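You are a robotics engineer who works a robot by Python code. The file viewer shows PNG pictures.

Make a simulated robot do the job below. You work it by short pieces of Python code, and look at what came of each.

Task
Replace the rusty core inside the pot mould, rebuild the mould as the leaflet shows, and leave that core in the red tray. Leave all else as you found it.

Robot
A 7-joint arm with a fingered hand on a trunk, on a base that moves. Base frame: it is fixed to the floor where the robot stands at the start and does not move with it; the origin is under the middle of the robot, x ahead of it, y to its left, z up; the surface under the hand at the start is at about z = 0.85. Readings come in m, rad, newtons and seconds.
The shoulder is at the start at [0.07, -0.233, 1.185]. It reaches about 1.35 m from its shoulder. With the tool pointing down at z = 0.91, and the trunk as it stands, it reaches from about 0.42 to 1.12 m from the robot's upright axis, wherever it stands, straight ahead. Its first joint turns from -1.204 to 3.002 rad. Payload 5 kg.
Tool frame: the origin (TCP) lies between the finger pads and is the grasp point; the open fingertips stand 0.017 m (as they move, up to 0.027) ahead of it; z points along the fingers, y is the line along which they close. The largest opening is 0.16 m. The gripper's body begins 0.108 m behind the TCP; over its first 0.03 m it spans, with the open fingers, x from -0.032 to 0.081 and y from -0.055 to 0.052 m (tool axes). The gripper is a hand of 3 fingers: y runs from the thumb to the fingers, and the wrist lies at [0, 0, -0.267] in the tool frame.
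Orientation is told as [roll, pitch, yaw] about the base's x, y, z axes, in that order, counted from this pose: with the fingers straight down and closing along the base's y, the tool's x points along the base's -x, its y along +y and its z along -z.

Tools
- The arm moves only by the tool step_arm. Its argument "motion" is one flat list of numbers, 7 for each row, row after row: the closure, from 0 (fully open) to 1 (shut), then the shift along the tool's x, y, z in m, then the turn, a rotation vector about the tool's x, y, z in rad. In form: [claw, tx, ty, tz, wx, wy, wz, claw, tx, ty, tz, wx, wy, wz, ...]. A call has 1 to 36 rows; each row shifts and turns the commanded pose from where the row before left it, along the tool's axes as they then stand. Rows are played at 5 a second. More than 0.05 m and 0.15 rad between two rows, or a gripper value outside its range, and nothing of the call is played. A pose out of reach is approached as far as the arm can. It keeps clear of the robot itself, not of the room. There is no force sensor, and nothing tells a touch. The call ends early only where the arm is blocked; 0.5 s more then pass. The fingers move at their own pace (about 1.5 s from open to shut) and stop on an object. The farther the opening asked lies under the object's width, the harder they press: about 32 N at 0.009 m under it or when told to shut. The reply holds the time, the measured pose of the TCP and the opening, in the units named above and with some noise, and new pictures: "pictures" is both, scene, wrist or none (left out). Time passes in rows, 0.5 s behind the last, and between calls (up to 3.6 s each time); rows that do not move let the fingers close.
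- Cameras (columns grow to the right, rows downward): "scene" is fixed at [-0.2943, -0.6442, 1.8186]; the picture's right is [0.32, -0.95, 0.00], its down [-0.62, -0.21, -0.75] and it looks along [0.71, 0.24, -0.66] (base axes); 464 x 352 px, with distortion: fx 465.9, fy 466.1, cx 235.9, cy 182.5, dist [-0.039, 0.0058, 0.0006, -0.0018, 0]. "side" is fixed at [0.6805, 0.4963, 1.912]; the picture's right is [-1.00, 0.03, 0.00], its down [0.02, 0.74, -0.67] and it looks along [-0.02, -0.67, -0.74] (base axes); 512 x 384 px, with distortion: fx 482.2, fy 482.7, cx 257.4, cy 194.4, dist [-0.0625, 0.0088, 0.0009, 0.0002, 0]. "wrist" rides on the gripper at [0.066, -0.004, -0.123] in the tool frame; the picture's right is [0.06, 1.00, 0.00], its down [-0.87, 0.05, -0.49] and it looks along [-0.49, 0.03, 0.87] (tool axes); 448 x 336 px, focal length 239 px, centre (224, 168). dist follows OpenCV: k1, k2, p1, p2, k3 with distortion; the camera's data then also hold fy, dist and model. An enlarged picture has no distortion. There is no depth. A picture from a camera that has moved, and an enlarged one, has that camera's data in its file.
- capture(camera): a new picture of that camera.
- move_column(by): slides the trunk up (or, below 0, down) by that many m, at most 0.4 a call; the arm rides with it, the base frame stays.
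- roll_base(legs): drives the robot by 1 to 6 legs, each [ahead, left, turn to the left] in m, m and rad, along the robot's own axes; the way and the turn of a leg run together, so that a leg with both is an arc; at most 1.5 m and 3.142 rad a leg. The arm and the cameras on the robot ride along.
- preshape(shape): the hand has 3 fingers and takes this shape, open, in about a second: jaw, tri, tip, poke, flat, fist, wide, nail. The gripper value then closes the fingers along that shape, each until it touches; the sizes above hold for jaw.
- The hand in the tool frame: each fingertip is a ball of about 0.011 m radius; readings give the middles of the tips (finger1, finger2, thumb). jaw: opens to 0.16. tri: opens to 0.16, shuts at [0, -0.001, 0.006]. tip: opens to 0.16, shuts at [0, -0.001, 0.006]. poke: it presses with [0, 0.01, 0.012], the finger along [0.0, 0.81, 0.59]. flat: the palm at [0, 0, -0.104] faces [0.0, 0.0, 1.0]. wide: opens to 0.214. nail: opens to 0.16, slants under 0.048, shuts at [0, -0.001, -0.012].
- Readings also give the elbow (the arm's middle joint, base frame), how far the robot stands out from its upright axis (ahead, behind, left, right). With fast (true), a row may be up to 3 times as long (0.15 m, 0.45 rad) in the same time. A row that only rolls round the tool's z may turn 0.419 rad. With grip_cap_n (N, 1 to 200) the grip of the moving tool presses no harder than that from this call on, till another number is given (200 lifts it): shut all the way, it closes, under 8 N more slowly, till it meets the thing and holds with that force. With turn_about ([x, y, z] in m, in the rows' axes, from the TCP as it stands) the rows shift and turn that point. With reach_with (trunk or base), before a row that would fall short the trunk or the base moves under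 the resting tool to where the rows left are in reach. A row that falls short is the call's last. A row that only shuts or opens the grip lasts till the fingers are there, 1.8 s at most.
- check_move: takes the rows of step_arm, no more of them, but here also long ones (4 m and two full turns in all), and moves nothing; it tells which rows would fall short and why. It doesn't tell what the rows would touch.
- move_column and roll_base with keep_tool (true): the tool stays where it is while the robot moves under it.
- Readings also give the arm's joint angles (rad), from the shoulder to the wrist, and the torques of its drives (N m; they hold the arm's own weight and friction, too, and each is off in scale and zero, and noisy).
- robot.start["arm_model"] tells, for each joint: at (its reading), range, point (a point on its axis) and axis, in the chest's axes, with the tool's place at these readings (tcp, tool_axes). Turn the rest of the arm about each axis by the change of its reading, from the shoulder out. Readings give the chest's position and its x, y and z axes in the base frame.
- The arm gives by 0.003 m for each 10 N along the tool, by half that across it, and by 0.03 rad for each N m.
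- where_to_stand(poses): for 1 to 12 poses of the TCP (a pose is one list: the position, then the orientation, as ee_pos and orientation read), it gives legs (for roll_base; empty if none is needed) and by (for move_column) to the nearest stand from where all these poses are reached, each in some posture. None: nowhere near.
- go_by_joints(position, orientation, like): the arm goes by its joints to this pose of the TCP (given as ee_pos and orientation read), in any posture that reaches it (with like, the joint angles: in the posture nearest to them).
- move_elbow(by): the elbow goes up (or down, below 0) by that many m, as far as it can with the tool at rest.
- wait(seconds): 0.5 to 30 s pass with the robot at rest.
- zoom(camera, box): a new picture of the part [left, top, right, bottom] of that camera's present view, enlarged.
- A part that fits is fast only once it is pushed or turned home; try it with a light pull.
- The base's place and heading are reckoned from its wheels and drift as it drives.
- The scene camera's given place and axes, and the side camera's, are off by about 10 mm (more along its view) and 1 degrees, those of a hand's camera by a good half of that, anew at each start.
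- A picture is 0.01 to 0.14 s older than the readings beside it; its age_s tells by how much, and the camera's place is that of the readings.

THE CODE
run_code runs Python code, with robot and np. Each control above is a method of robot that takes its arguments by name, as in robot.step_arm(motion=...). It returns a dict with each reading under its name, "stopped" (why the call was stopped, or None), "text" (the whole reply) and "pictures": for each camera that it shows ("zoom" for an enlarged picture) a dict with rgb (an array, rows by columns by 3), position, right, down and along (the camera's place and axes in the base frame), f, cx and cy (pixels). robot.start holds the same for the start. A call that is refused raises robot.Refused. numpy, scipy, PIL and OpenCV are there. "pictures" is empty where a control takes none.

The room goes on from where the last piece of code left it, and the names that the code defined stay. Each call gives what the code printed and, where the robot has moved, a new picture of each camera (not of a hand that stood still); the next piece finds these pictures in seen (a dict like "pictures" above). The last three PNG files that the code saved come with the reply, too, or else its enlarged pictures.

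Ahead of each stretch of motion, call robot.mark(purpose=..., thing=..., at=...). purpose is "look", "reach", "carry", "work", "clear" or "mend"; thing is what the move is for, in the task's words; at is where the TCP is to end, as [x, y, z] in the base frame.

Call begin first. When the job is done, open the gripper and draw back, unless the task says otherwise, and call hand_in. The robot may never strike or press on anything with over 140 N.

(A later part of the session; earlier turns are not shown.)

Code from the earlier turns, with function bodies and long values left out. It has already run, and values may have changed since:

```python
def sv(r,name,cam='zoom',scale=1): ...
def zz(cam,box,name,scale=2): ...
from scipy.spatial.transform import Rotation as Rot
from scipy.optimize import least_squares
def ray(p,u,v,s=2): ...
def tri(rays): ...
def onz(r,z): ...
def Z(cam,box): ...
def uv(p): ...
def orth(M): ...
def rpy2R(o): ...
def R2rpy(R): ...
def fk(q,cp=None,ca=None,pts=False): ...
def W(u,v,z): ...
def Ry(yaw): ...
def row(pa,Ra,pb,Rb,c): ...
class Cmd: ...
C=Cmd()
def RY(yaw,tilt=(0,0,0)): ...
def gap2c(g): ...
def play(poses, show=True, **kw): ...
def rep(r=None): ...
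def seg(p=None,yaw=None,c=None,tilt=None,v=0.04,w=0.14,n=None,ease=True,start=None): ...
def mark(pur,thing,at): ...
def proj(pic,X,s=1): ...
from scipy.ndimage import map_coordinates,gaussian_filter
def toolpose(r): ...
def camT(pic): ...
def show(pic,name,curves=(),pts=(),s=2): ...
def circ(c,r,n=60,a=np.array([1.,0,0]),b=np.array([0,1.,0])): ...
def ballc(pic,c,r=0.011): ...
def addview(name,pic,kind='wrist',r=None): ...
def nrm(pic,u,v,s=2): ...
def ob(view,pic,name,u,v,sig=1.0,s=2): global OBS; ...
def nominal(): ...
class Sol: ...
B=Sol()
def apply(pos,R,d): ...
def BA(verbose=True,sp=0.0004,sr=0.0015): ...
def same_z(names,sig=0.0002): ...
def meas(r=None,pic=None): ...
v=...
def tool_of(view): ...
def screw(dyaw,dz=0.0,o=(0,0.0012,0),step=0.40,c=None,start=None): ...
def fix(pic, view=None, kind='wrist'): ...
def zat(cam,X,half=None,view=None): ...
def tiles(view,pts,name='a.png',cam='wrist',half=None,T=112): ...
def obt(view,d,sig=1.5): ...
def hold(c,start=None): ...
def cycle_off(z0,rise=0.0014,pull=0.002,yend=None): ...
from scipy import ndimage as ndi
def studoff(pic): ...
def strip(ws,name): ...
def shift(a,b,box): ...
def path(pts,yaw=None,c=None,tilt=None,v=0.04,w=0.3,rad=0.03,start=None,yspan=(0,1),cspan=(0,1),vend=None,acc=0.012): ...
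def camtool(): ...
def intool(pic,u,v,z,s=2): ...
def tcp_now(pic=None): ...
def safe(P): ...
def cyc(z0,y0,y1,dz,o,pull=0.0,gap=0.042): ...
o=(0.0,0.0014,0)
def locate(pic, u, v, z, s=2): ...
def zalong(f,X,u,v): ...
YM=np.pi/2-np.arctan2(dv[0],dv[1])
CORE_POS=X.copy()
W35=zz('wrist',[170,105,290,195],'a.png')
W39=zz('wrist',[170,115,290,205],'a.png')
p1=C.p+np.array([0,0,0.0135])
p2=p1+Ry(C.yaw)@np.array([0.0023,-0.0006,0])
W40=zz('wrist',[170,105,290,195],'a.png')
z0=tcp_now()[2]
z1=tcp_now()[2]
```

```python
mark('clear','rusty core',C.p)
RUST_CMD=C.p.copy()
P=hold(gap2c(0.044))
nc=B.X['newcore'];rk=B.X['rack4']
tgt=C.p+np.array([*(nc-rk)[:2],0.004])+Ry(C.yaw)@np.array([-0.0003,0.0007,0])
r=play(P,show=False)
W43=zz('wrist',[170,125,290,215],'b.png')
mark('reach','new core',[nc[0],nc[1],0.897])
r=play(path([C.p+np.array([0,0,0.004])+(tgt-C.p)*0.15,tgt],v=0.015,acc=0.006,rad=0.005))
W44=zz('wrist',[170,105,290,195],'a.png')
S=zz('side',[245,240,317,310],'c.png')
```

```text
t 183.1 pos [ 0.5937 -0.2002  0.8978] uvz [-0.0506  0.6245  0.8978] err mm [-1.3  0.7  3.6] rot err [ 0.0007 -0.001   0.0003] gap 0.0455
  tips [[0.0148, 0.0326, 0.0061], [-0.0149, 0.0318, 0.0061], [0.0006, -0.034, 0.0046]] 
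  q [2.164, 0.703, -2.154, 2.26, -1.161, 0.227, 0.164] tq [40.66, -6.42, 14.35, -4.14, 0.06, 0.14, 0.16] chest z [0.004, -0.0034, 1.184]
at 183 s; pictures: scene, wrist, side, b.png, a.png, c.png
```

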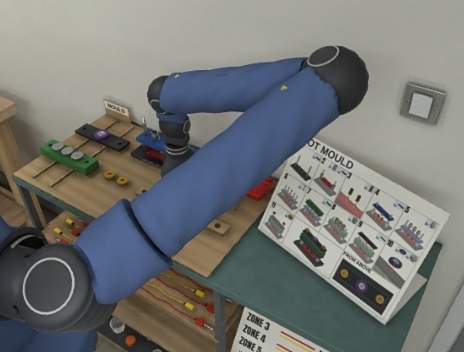

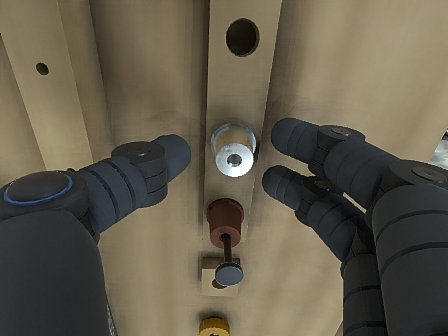

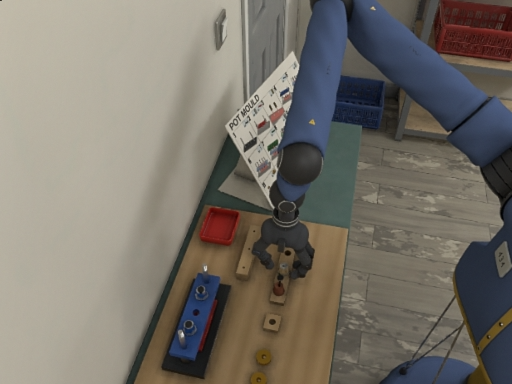

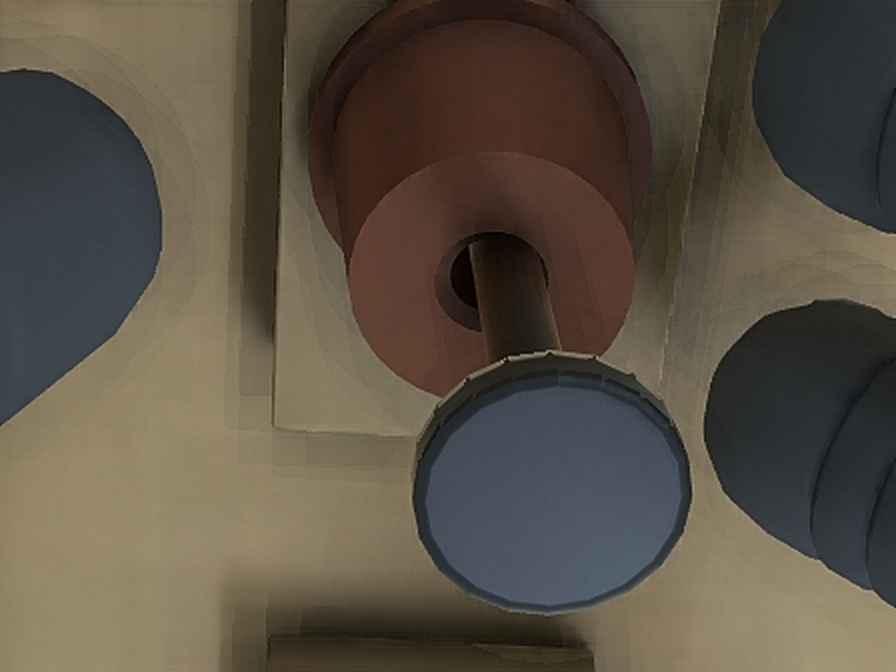

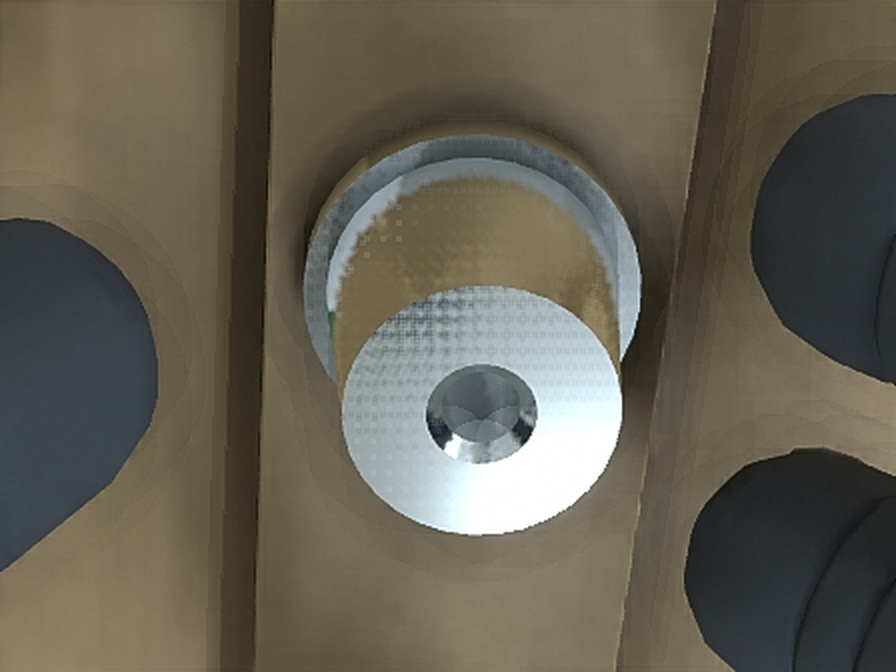

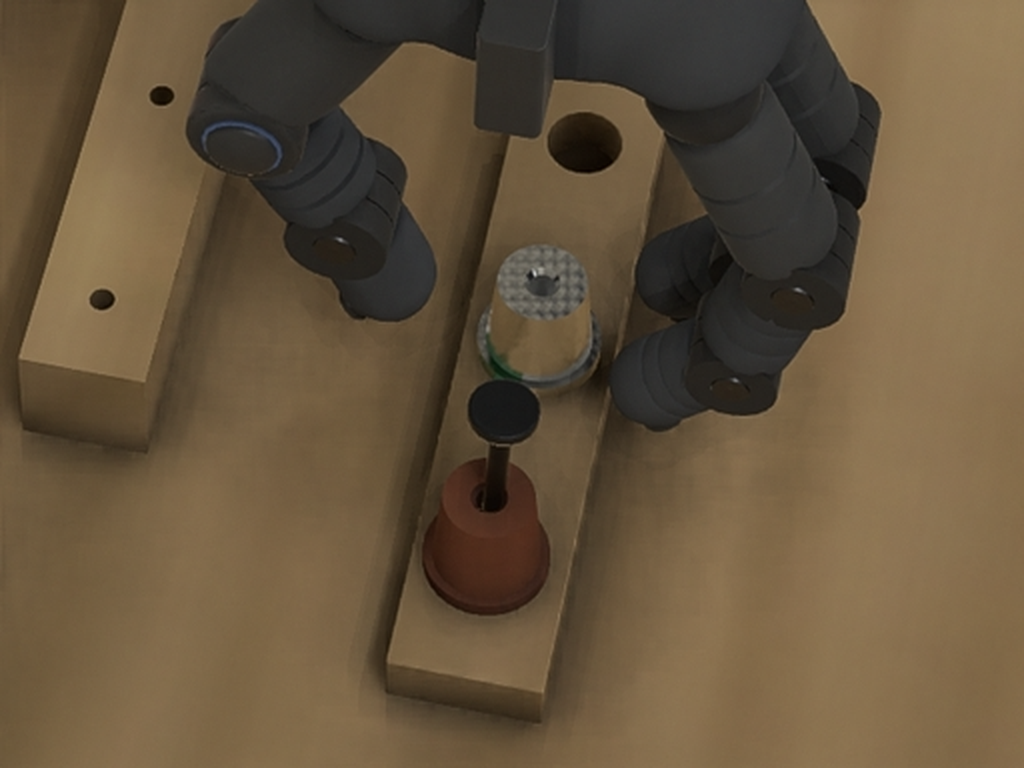

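```python
def toolpic(pic):
    t,R=camtool();q=dict(pic);q.update(position=t,right=R[:,0],down=R[:,1],along=R[:,2]);return q
def projs(pic,X):
    d=np.asarray(X)-pic['position'];z=d@pic['along'];return np.stack([pic['f']*(d@pic['right'])/z+pic['cx'],pic['f']*(d@pic['down'])/z+pic['cy']],-1)
def edgepts(pic,c,r,arcs=((0,360),),win=5,n=120,sig=0.8):
    im=gaussian_filter(pic['rgb'].astype(float),(sig,sig,0));H,Wd=im.shape[:2]
    a=np.concatenate([np.radians(np.arange(a0,a1,360/n)) for a0,a1 in arcs])
    e=np.stack([np.cos(a),np.sin(a),0*a],1);q=projs(pic,c+r*e);nn=projs(pic,c+1.01*r*e)-q;nn/=np.linalg.norm(nn,axis=1)[:,None]
    ts=np.arange(-win,win+.01,0.25);out=[]
    for qq,n_ in zip(q,nn):
        pts=qq+np.outer(ts,n_)
        if pts.min()<1 or pts[:,0].max()>Wd-2 or pts[:,1].max()>H-2: continue
        prof=np.stack([map_coordinates(im[...,k],[pts[:,1],pts[:,0]],order=1) for k in range(3)],1)
        g=np.linalg.norm(prof[4:]-prof[:-4],axis=1);k=np.argmax(g)
        if g[k]>3 and 0<k<len(g)-1: out.append(qq+n_*ts[k+2])
    return np.array(out)
def fitcirc(pic,c,r,arcs=((0,360),),free='r',wins=(6,3,2)):
    c=np.array(c,float)
    for win in wins:
        E=edgepts(pic,c,r,arcs,win)
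        D=np.outer((E[:,0]-pic['cx'])/pic['f'],pic['right'])+np.outer((E[:,1]-pic['cy'])/pic['f'],pic['down'])+pic['along']
        def res(x):
            z,rr=(c[2],x[2]) if free=='r' else ((x[2],r) if free=='z' else (c[2],r))
            Pz=pic['position']+D*((z-pic['position'][2])/D[:,2])[:,None];return (np.linalg.norm(Pz[:,:2]-x[:2],axis=1)-rr)*1000
        s=least_squares(res,[c[0],c[1],r if free!='z' else c[2]],loss='cauchy',f_scale=0.08,x_scale=0.001)
        c[:2]=s.x[:2]
        if free=='r': r=s.x[2]
        if free=='z': c[2]=s.x[2]
    return c,r,round(float(np.median(abs(s.fun))),3),len(E)
tp=toolpic(W44)
c1=fitcirc(tp,intool(W44,482,411,-0.002),0.0105);c2=fitcirc(tp,intool(W44,472,290,0.020),0.014,arcs=((-100,100),));c3=fitcirc(tp,intool(W44,482,413,-0.002),0.0042)
c4=fitcirc(tp,intool(W44,472,290,0.020),0.012,arcs=((-70,70),))
print(c1,c2,c3,c4,tcp_now(),sep='\n')
show(tp,'a.png',[circ(c[0],c[1]) for c in (c1,c2,c3,c4)])
Wh=Z('wrist',[205,10,280,66]);th_=toolpic(Wh);zz_=tcp_now()[2]-0.8738
c5=fitcirc(th_,intool(Wh,440,325,zz_),0.009);print('rack2 hole',c5)
show(th_,'b.png',[circ(c5[0],c5[1])])
```

```text
(array([ 0.0005,  0.0033, -0.002 ]), np.float64(0.010492227897784907), 0.035, 115)
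(array([0.0006, 0.0033, 0.02  ]), np.float64(0.014506966822982815), 0.039, 58)
(array([ 0.0005,  0.0032, -0.002 ]), np.float64(0.0041750590037102), 0.038, 119)
(array([0.0005, 0.0033, 0.02  ]), np.float64(0.012541232841824906), 0.041, 45)
[ 0.5942 -0.1995  0.8978]
rack2 hole (array([0.0609, 0.0034, 0.024 ]), np.float64(0.008955480159228842), 0.053, 64)
at 183 s; pictures: a.png, b.png
```

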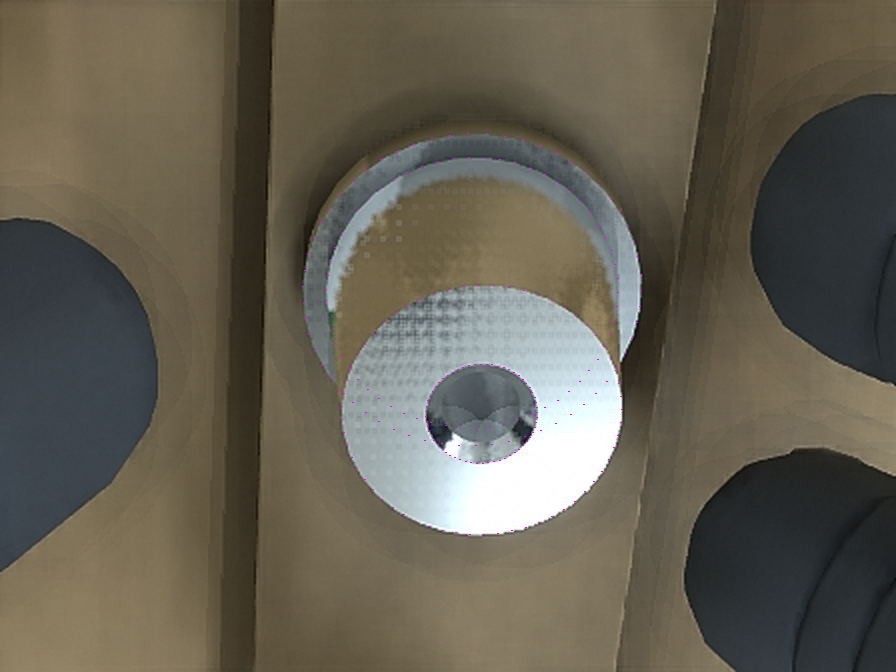

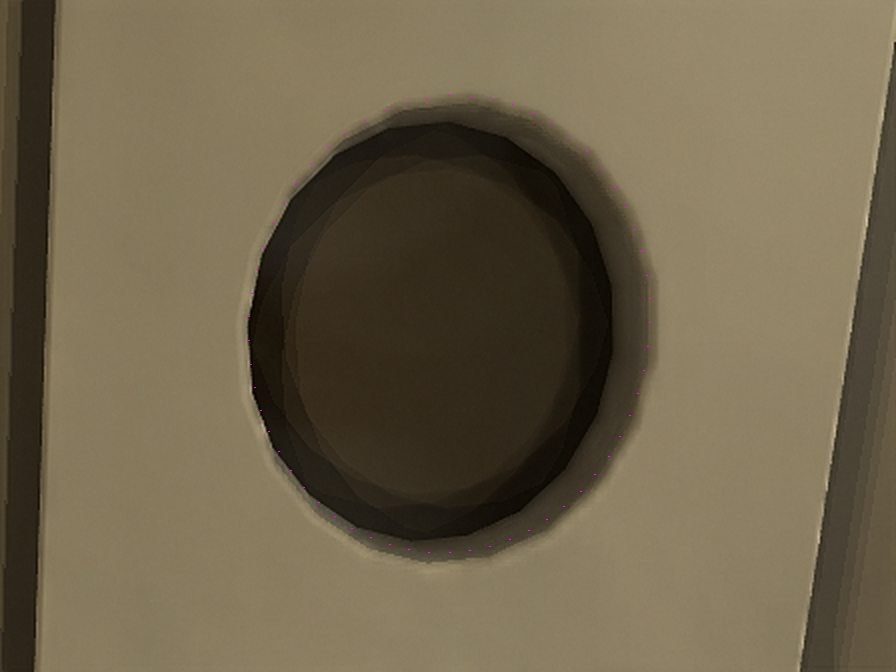

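```python
P=[(C.p+Ry(C.yaw)@np.array([0.0009,0.0002,0]),C.yaw,C.tilt,gap2c(0.030))];P+=hold(1.0,P[-1])
r=play(P,grip_cap_n=16)
def corepose(guess=(0.0005,0.0033),zt=-0.002,name='a.png',arcs_top=((0,360),)):
    pic=Z('wrist',[185,110,275,185]);tp=toolpic(pic)
    a=fitcirc(tp,[guess[0],guess[1],zt],0.0105,arcs=arcs_top,free='z',wins=(14,7,3,2))
    b=fitcirc(tp,[a[0][0],a[0][1],a[0][2]+0.022],0.0125,arcs=((-75,40),),free='',wins=(6,3,2))
    show(tp,name,[circ(a[0],a[1]),circ(b[0],b[1]),circ(b[0],0.0145)])
    print('top',a,'\nbase',b);return a[0],b[0]
a,b=corepose(name='b.png')
mark('carry','new core',[CORE_POS[0],CORE_POS[1],0.955])
r=play(path([C.p+np.array([0,0,0.02])],v=0.007,acc=0.003))
a,b=corepose(a[:2],a[2])
```

```text
t 185.4 pos [ 0.5935 -0.2015  0.8989] uvz [-0.0519  0.6246  0.8989] err mm [-1.1  0.2  4.7] rot err [ 0.0007 -0.001   0.0003] gap 0.0108
  tips [[0.0147, 0.0141, 0.0059], [-0.0153, 0.017, 0.0072], [-0.0007, -0.0173, 0.0039]] 
  q [2.164, 0.705, -2.155, 2.262, -1.162, 0.227, 0.164] tq [40.78, -5.5, 14.43, -3.22, 0.23, 0.4, 0.22] chest z [0.0041, -0.0034, 1.184]
top (array([-0.0015,  0.0031, -0.0021]), 0.0105, 0.031, 118) 
base (array([-0.0015,  0.003 ,  0.0199]), 0.0125, 0.018, 30)
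t 186.9 pos [ 0.5935 -0.2009  0.9177] uvz [-0.0514  0.6245  0.9177] err mm [-1.1  0.8  3.5] rot err [ 0.0007 -0.001   0.0003] gap 0.0098
  tips [[0.0147, 0.0141, 0.0059], [-0.0153, 0.017, 0.0072], [0.0004, -0.0158, 0.0029]] 
  q [2.189, 0.71, -2.136, 2.258, -1.182, 0.262, 0.161] tq [38.98, -5.98, 14.7, -3.64, -0.06, 0.18, 0.21] chest z [0.0041, -0.0034, 1.184]
top (array([-0.0023,  0.0048, -0.0008]), 0.0105, 0.071, 106) 
base (array([-0.0017,  0.0056,  0.0212]), 0.0125, 0.07, 11)
at 187 s; pictures: scene, wrist, side, b.png, a.png
```

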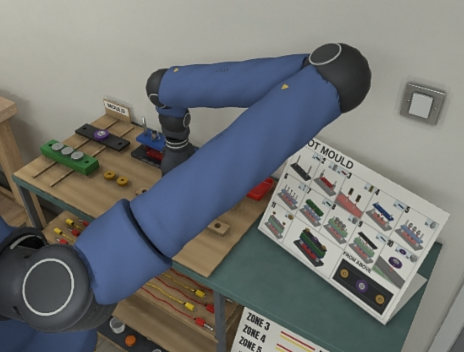

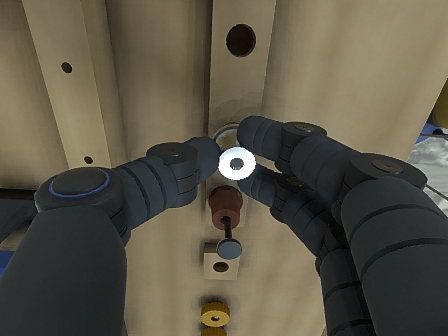

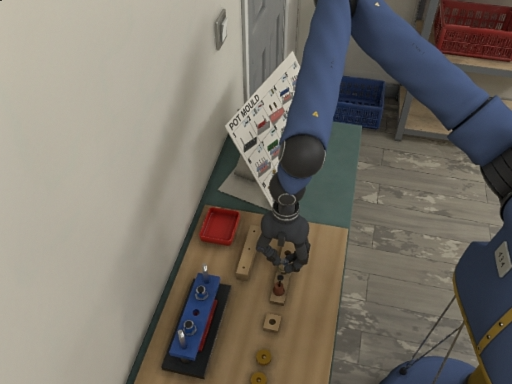

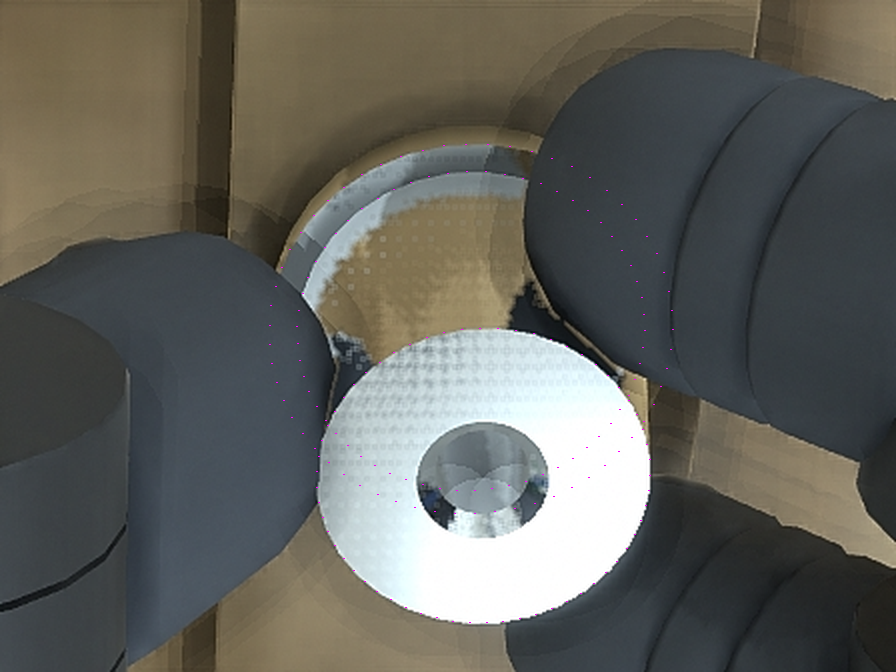

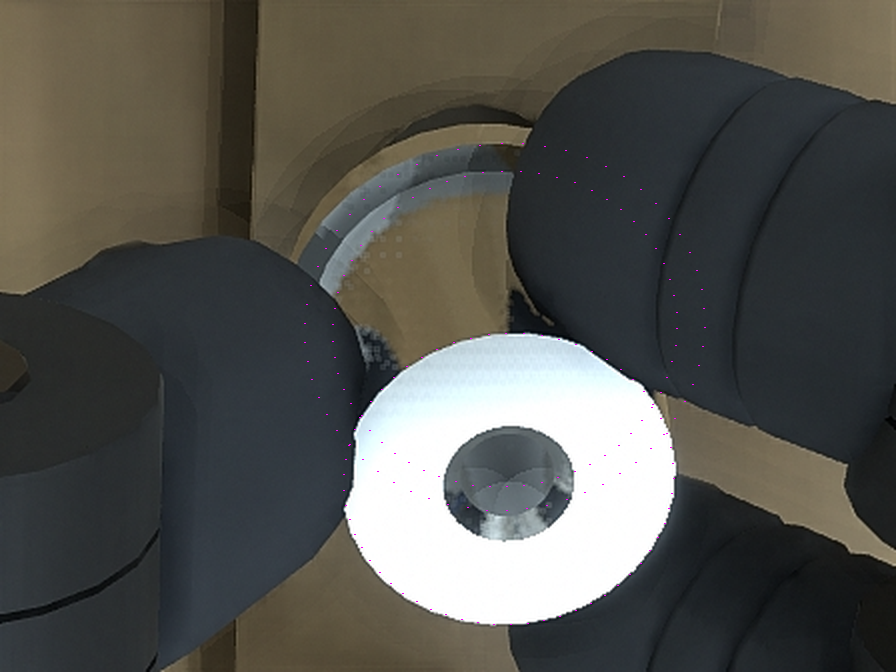

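```python
tgt=np.array([CORE_POS[0],CORE_POS[1],1.012])-Ry(C.yaw)@np.array([-0.0012,0.0048,0])+np.array([0.001,0,-0.0042])
P=safe(path([[C.p[0],C.p[1],1.035],[tgt[0],tgt[1],1.035],tgt],rad=0.05,v=0.035,acc=0.009));print(len(P))
r=play(P)
W45=zz('wrist',[185,85,275,185],'b.png');addview('w45',W45,r=r)
a,b=corepose((-0.002,0.0046),-0.0012)
W45f=zz('wrist',[0,0,448,336],'c.png')
```

```text
15
t 190.3 pos [ 0.8079 -0.0621  1.0135] uvz [0.1352 0.7989 1.0135] err mm [-0.4  0.1  5.7] rot err [-0.0012 -0.0004  0.0003] gap 0.0098
  tips [[0.0147, 0.0141, 0.0059], [-0.0153, 0.017, 0.0072], [0.0004, -0.0158, 0.0029]] 
  q [2.164, 0.335, -2.1, 1.642, -1.223, 0.525, -0.059] tq [52.1, 3.85, 16.01, -8.27, 0.06, -0.05, 0.15] chest z [0.0049, -0.0032, 1.1846]
top (array([-0.0023,  0.0048, -0.0007]), 0.0105, 0.074, 101) 
base (array([-0.0015,  0.0057,  0.0213]), 0.0125, 0.045, 15)
at 190 s; pictures: scene, wrist, side, b.png, a.png, c.png
```

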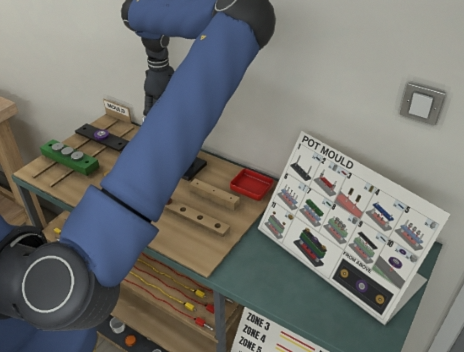

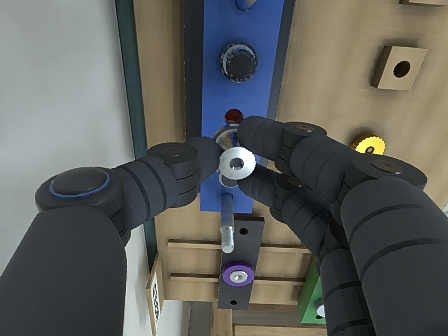

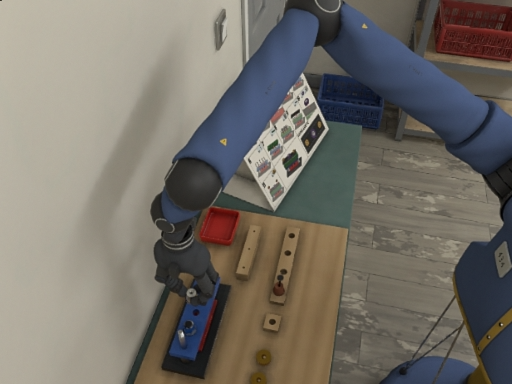

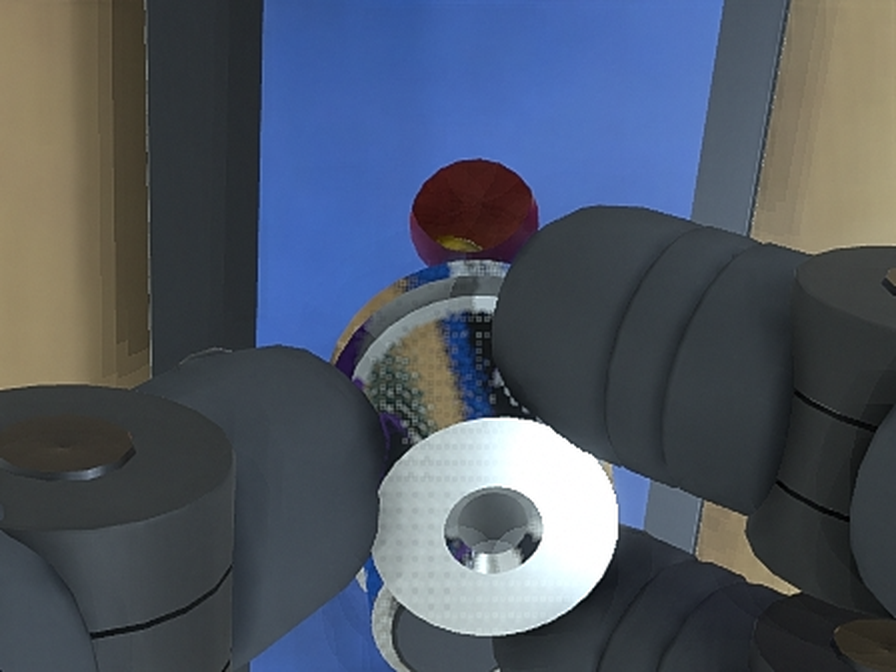

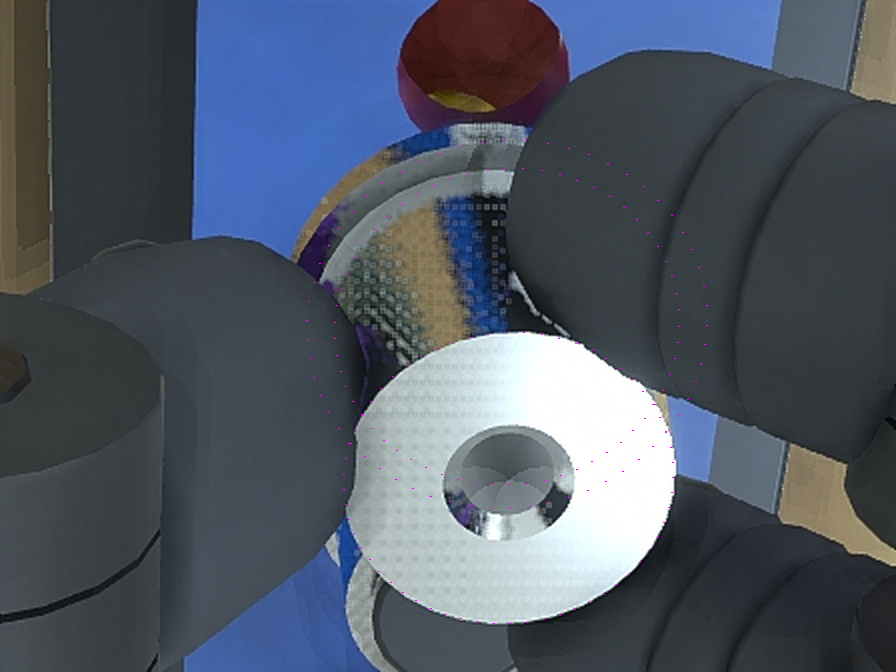

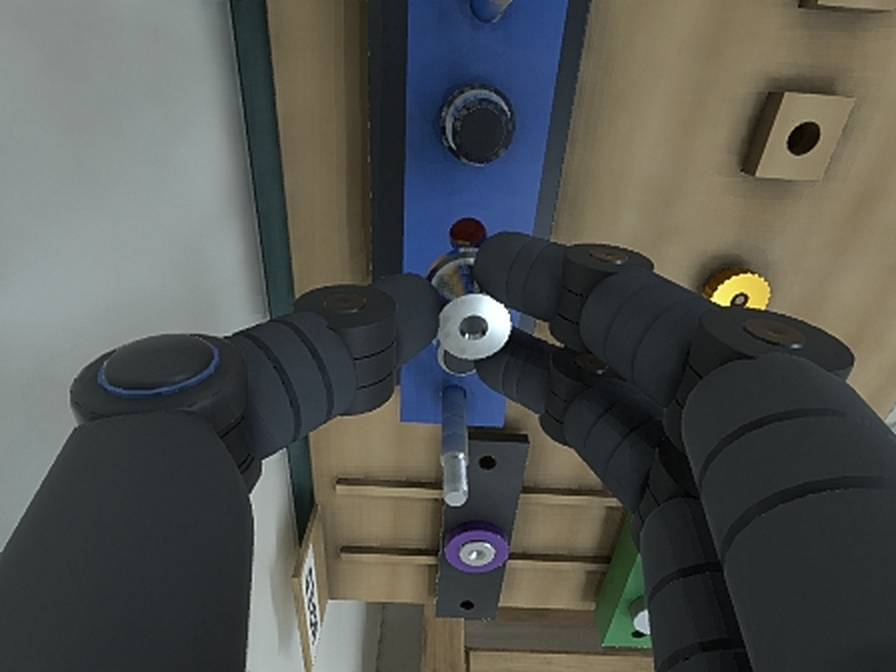

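```python
def fitbody(pic,x0,circles,wins=(5,3,2,1.5),name=None,fixz=False):
    # x: centre of the top (3), tilt about x and y; circles: (depth along axis, radius, arcs)
    x=np.array(x0,float)
    def frame(x): return x[:3],Rot.from_rotvec([x[3],x[4],0]).as_matrix()
    def local(x):
        c,R=frame(x);q=dict(pic);q.update(position=R.T@(pic['position']-c),right=R.T@pic['right'],down=R.T@pic['down'],along=R.T@pic['along']);return q
    for win in wins:
        q=local(x);Es=[edgepts(q,np.array([0,0,h]),r,arcs,win,n=180) for h,r,arcs in circles]
        def res(x):
            q=local(x);out=[]
            for E,(h,r,_) in zip(Es,circles):
                if len(E)==0: continue
                D=np.outer((E[:,0]-q['cx'])/q['f'],q['right'])+np.outer((E[:,1]-q['cy'])/q['f'],q['down'])+q['along']
                Pz=q['position']+D*((h-q['position'][2])/D[:,2])[:,None];out+=list((np.linalg.norm(Pz[:,:2],axis=1)-r)*1000)
            if fixz: out+=[(x[2]-x0[2])*1000*0.5]*20
            return np.array(out)
        s=least_squares(res,x,loss='cauchy',f_scale=0.08,x_scale=[.001,.001,.001,.03,.03]);x=s.x
    c,R=frame(x)
    if name: show(local(x),name,[circ([0,0,h],r,90) for h,r,_ in circles])
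    return x,c,R[:,2],round(float(np.median(abs(s.fun))),3),[len(E) for E in Es]
CORE_C=[(0,0.0105,((-50,25),(95,255))),(0,0.00418,((0,360),)),(0.022,0.0125,((-68,2),)),(0.022,0.0145,((-60,2),)),(0.026,0.0145,((-60,5),))]
pic=toolpic(Z('wrist',[190,112,272,184]))
x,c,ax,e,n=fitbody(pic,[-0.002,0.0047,-0.001,-0.02,0.02],CORE_C,name='a.png');print(x,ax,e,n);CX=x
shank=c+ax*0.036;print('shank end',shank)
zt=tcp_now()[2]
Wh=toolpic(Z('wrist',[195,85,270,141]));hc=fitcirc(Wh,intool(Wh,462,375,zt-0.931),0.009,arcs=((-130,85),));print('hole',hc);show(Wh,'b.png',[circ(hc[0],hc[1])])
Wn=toolpic(Z('wrist',[200,35,275,91]));hn=fitcirc(Wn,intool(Wn,472,362,zt-0.9585),0.0078,wins=(3,2));print('head',hn);show(Wn,'c.png',[circ(hn[0],hn[1])])
```

```text
[-0.0017  0.0048 -0.0019  0.0388  0.0184] [ 0.0184 -0.0388  0.9991] 0.031 [116, 180, 35, 28, 33]
shank end [-0.001   0.0034  0.034 ]
hole (array([-0.001 ,  0.0063,  0.0821]), np.float64(0.0083771774055512), 0.025, 71)
head (array([0.0444, 0.0051, 0.0546]), np.float64(0.007870014987843201), 0.072, 47)
at 190 s; pictures: a.png, b.png, c.png
```

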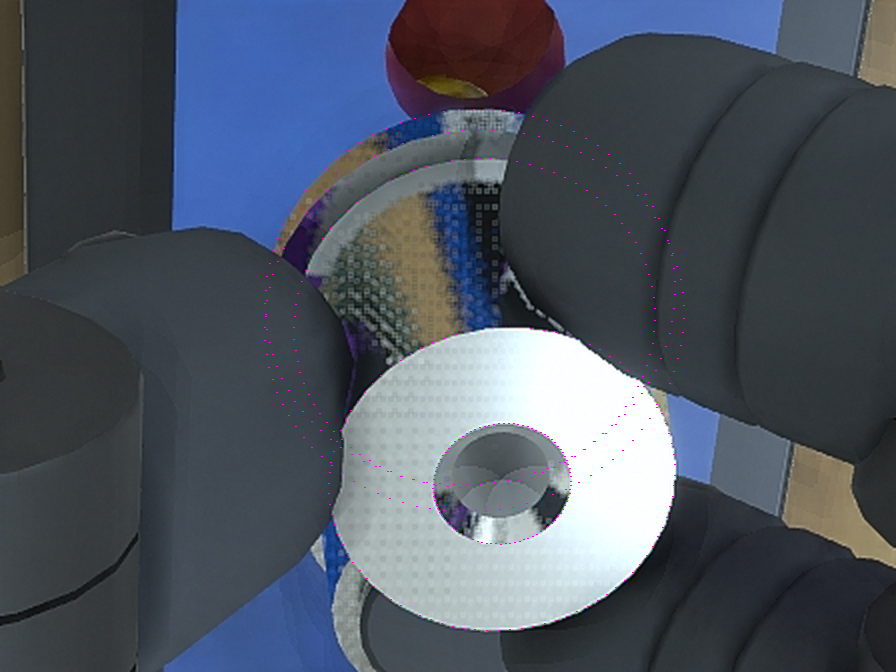

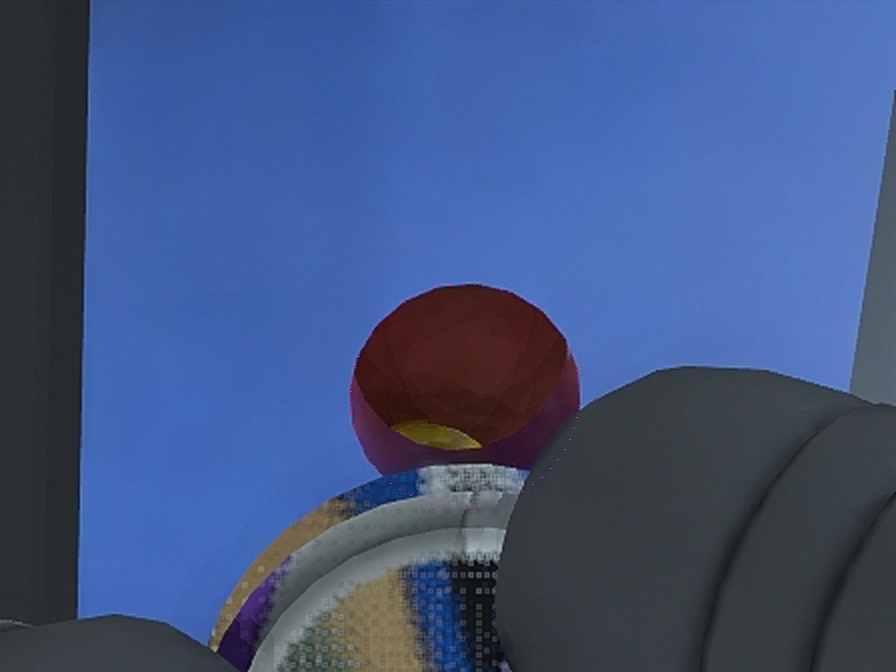

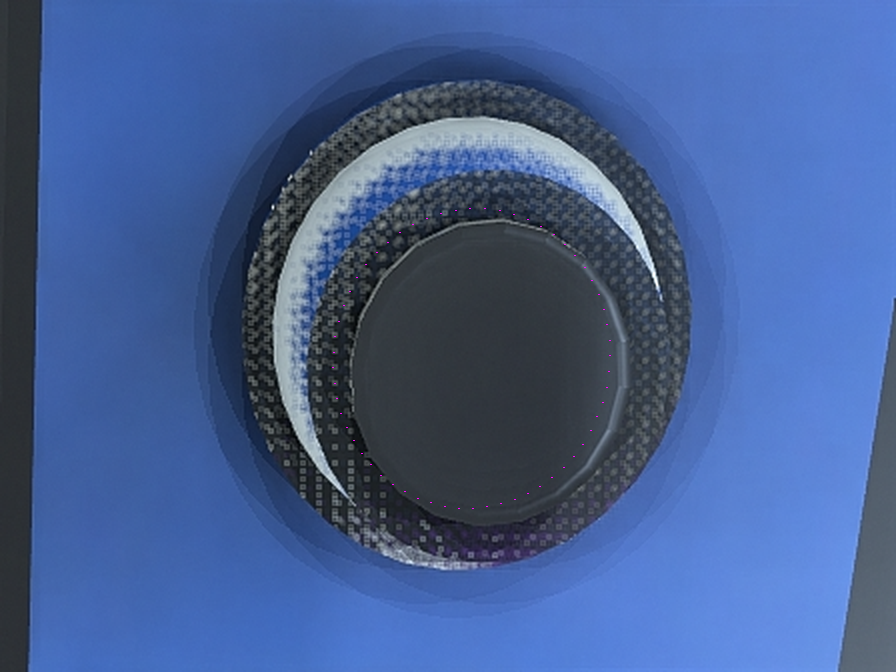

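```python
def fitline(pic,A,Bq,win=6,n=40):
    # edge of a level straight line from A to Bq; returns a point and a direction
    A=np.array(A,float);Bq=np.array(Bq,float)
    im=gaussian_filter(pic['rgb'].astype(float),(0.8,0.8,0));H,Wd=im.shape[:2]
    for w in (win,2.5):
        q=projs(pic,A+np.outer(np.linspace(0,1,n),Bq-A));t=q[-1]-q[0];t/=np.linalg.norm(t);nn=np.array([-t[1],t[0]]);ts=np.arange(-w,w+.01,.25);E=[]
        for qq in q:
            pts=qq+np.outer(ts,nn)
            if pts.min()<1 or pts[:,0].max()>Wd-2 or pts[:,1].max()>H-2: continue
            prof=np.stack([map_coordinates(im[...,k],[pts[:,1],pts[:,0]],order=1) for k in range(3)],1);g=np.linalg.norm(prof[4:]-prof[:-4],axis=1);k=np.argmax(g)
            if g[k]>3 and 0<k<len(g)-1: E.append(qq+nn*ts[k+2])
        E=np.array(E);Pz=np.array([onz(ray(pic,e[0],e[1],1),A[2]) for e in E])
        d=(Bq-A);L=np.linalg.norm(d);d/=L;m=np.array([-d[1],d[0],0]);s=(Pz-A)@d/L;o=(Pz-A)@m
        f=least_squares(lambda x:(x[0]*(1-s)+x[1]*s-o)*1000,[np.median(o)]*2,loss='cauchy',f_scale=0.1,x_scale=0.001)
        A,Bq=A+m*f.x[0],Bq+m*f.x[1]
    return A,Bq,round(float(np.median(abs(f.fun))),3),len(E)
def wtool(pic):
    t,Rn=camtool();pos,R=camT(pic);Rt=R@Rn.T;return pos-Rt@t,Rt
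UM=np.array([np.cos(YM),np.sin(YM),0]);VM=np.array([np.sin(YM),-np.cos(YM),0])
def blue_marks(guess,name='b.png',span=(-0.075,-0.025)):
    pn=zat('wrist',guess-UM*0.045+[0,0,0.004],half=42)
    c=fitcirc(pn,guess-UM*0.045+[0,0,0.004],0.0145,arcs=((150,360),),free='z',wins=(22,10,4,2))
    zb=c[0][2]-0.004
    pe=zat('wrist',guess-UM*0.045,half=85);g=np.array([*(c[0]+UM*0.045)[:2],zb])
    L=fitline(pe,g+VM*0.028+UM*span[0],g+VM*0.028+UM*span[1]);Rr=fitline(pe,g-VM*0.028+UM*span[0],g-VM*0.028+UM*span[1])
    show(pe,name,[circ(c[0],0.0145),np.linspace(L[0],L[1],30),np.linspace(Rr[0],Rr[1],30)])
    a=(L[0]+Rr[0])/2;b=(L[1]+Rr[1])/2;u=(b-a)/np.linalg.norm(b-a);v=np.array([u[1],-u[0],0])
    o=a+u*((c[0]-a)@u+0.045);o[2]=zb
    print('flange',c,'edges',L[2:],Rr[2:],'width',(L[0]-Rr[0])@v,(L[1]-Rr[1])@v,'angle',np.arctan2(u[1],u[0]))
    return o,u,v,wtool(pe)
g=np.array([CORE_POS[0],CORE_POS[1],0.931])
ph=zat('wrist',g,half=38);pt,Rt=wtool(ph);g=pt+Rt@hc[0]
o,u,v,(pt,Rt)=blue_marks(g)
g[2]=o[2];hw=fitcirc(ph,g,0.0084,arcs=((130,340),));print('hole',hw,'marks',o)
HOLE_OFF=np.array([(hw[0]-o)@u,(hw[0]-o)@v]);print(HOLE_OFF)
show(ph,'c.png',[circ(hw[0],hw[1])])
```

```text
Traceback (most recent call last):
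  File "code71", line 33, in <module>
    o,u,v,(pt,Rt)=blue_marks(g)
                  ~~~~~~~~~~^^^
  File "code71", line 25, in blue_marks
    L=fitline(pe,g+VM*0.028+UM*span[0],g+VM*0.028+UM*span[1]);Rr=fitline(pe,g-VM*0.028+UM*span[0],g-VM*0.028+UM*span[1])
  File "code71", line 13, in fitline
    d=(Bq-A);L=np.linalg.norm(d);d/=L;m=np.array([-d[1],d[0],0]);s=(Pz-A)@d/L;o=(Pz-A)@m
                                                                    ~~^~
ValueError: operands could not be broadcast together with shapes (0,) (3,)
at 190 s; pictures: 416_zoom.png, 418_zoom.png, 420_zoom.png
```

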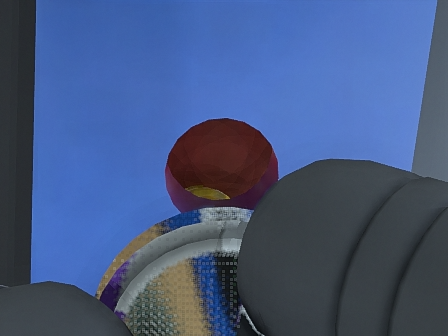

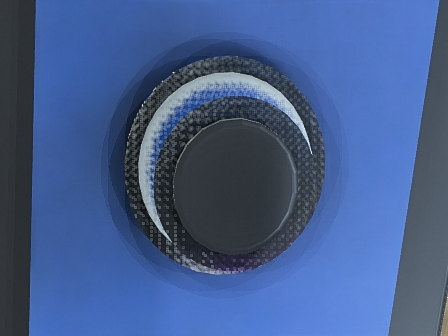

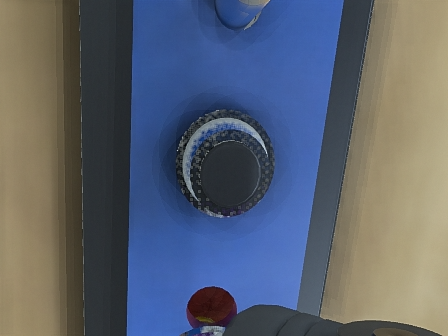

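```python
def bluemask(pic):
    im=gaussian_filter(pic['rgb'].astype(float),(0.6,0.6,0));s=(im[...,2]-im[...,0])/(im[...,2]+im[...,0]+1)
    lvl=np.percentile(s,70) if (s>0.25).mean()>0.5 else np.median(s[s>0.25])
    m=s>lvl*0.55;lab,n=ndi.label(m);k=1+np.argmax(np.bincount(lab.ravel())[1:]);m=(lab==k)
    q=dict(pic);q['rgb']=np.repeat(m[...,None]*200.,3,2);return q
def blue_marks(guess,name='b.png',span=(-0.075,-0.025)):
    zb=guess[2]
    pn=zat('wrist',guess-UM*0.045+[0,0,0.004],half=46)
    c=fitcirc(bluemask(pn),guess-UM*0.045+[0,0,0.004],0.0145,arcs=((0,360),),free='r',wins=(24,8,3))
    pe=zat('wrist',guess-UM*0.045,half=85);g=np.array([*(c[0]+UM*0.045)[:2],zb])
    L=fitline(pe,g+VM*0.028+UM*span[0],g+VM*0.028+UM*span[1]);Rr=fitline(pe,g-VM*0.028+UM*span[0],g-VM*0.028+UM*span[1])
    show(pe,name,[circ(c[0],c[1]),np.linspace(L[0],L[1],30),np.linspace(Rr[0],Rr[1],30)])
    a=(L[0]+Rr[0])/2;b=(L[1]+Rr[1])/2;u=(b-a)/np.linalg.norm(b-a);v=np.array([u[1],-u[0],0])
    o=a+u*((c[0]-a)@u+0.045);o[2]=zb
    print('flange',c,'edges',L[2:],Rr[2:],'width',(L[0]-Rr[0])@v,(L[1]-Rr[1])@v,'angle',np.arctan2(u[1],u[0]))
    return o,u,v,wtool(pe)
g=pt+Rt@hc[0];g[2]=0.931
o,u,v,(pt,Rt)=blue_marks(g)
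hw=fitcirc(ph,g,0.0084,arcs=((130,340),));print('hole',hw,'marks',o)
HOLE_OFF=np.array([(hw[0]-o)@u,(hw[0]-o)@v]);print(HOLE_OFF)
show(ph,'c.png',[circ(hw[0],hw[1])])
```

```text
flange (array([ 0.7921, -0.1021,  0.935 ]), np.float64(0.014288490060282957), 0.072, 118) edges (0.07, 40) (0.072, 40) width 0.05574591676508439 0.055714122612380186 angle 1.3084691609036878
hole (array([ 0.8036, -0.0589,  0.931 ]), np.float64(0.00834220566974013), 0.028, 61) marks [ 0.8037 -0.0587  0.931 ]
[-0.0003 -0.0001]
at 190 s; pictures: b.png, c.png
```

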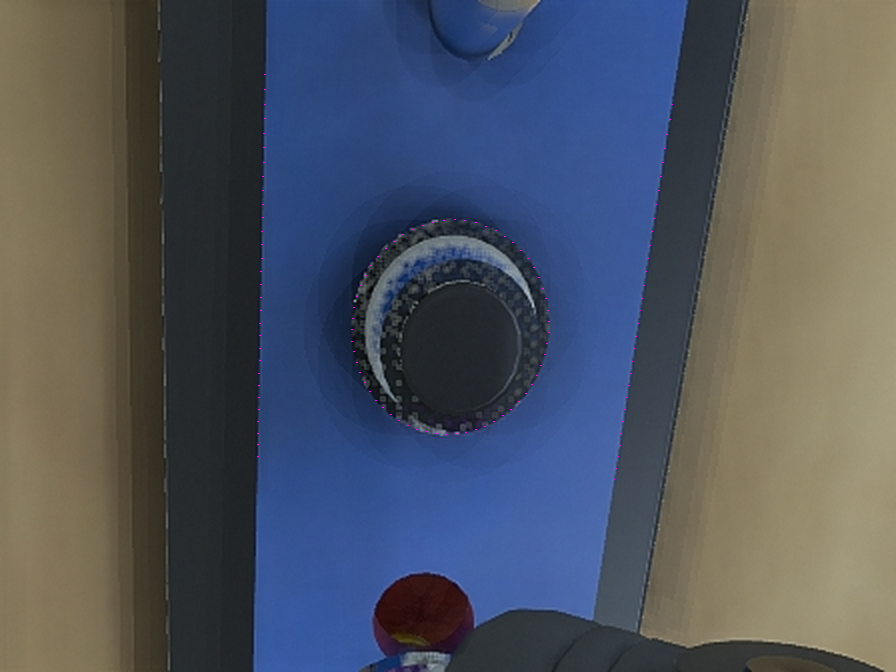

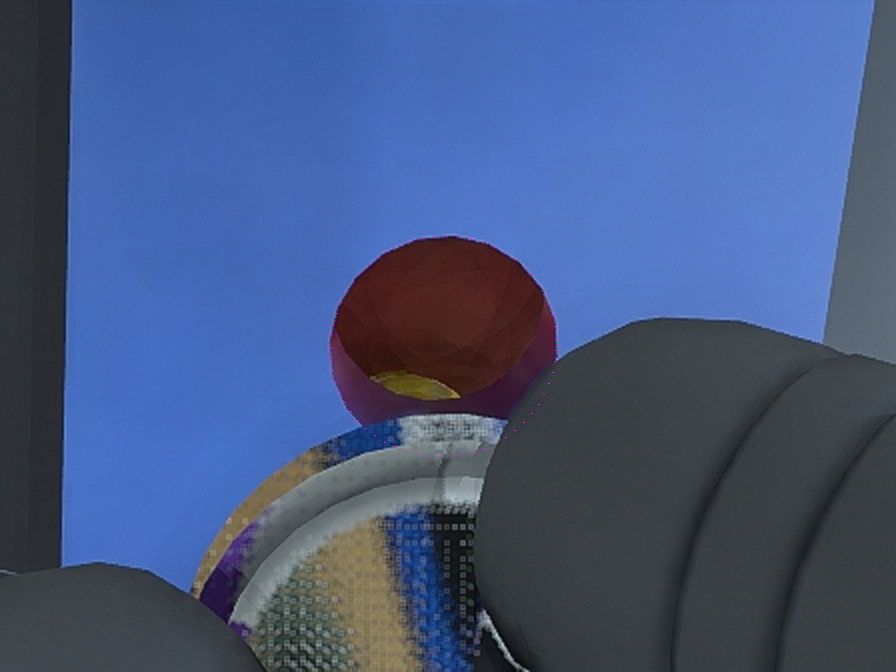

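```python
def core_now(name='a.png'):
    global CX
    pic=toolpic(Z('wrist',[190,112,272,184]))
    CX,c,ax,e,n=fitbody(pic,CX,CORE_C,name=name,wins=(4,2,1.5));return c,ax
c,ax=core_now()
aw=Rt@ax;om=np.cross(aw,[0,0,-1.]);print('tilt by',om)
hole=o+u*HOLE_OFF[0]+v*HOLE_OFF[1]
Rn_=Rot.from_rotvec(om).as_matrix()@Rt
want=hole+np.array([0,0,0.008])-Rn_@(c+ax*0.036)
d=want-pt;print(d)
r=play(path([C.p+d*np.array([1,1,0.5]),C.p+d],tilt=C.tilt+om,v=0.009,acc=0.004,rad=0.008,yspan=(0,0.6)))
def align():
    o,u,v,(pt,Rt)=blue_marks(np.array([hole[0],hole[1],0.931]));c,ax=core_now()
    h=o+u*HOLE_OFF[0]+v*HOLE_OFF[1];s=pt+Rt@(c+ax*0.036)
    print('hole - shank end',np.round((h-s)*1000,2),'axis',Rt@ax,'core',CX);return h-s
e=align()
S=zz('side',[165,280,237,334],'c.png')
```

```text
tilt by [0.0295 0.0337 0.    ]
[-0.0017 -0.0005 -0.0398]
t 192.2 pos [ 0.8059 -0.0634  0.9717] uvz [0.1334 0.7973 0.9717] err mm [-0.8 -0.7  3.7] rot err [-0.0008 -0.0039  0.0006] gap 0.0102
  tips [[0.0147, 0.0141, 0.0059], [-0.0145, 0.0165, 0.0066], [0.0004, -0.0158, 0.0029]] 
  q [2.115, 0.351, -2.112, 1.648, -1.178, 0.511, -0.052] tq [53.82, 2.03, 15.68, -7.56, 0.17, 0.04, 0.25] chest z [0.0057, -0.0034, 1.1841]
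flange (array([ 0.7914, -0.1035,  0.935 ]), np.float64(0.014292195392393339), 0.042, 86) edges (0.0, 40) (0.058, 40) width 0.05552700756392963 0.05556390961288543 angle 1.307084888693658
hole - shank end [ 0.24  0.17 -6.68] axis [-0.0008  0.0102 -0.9999] core [-0.0015  0.0046 -0.002   0.0326  0.0087]
at 192 s; pictures: scene, wrist, side, b.png, a.png, c.png
```

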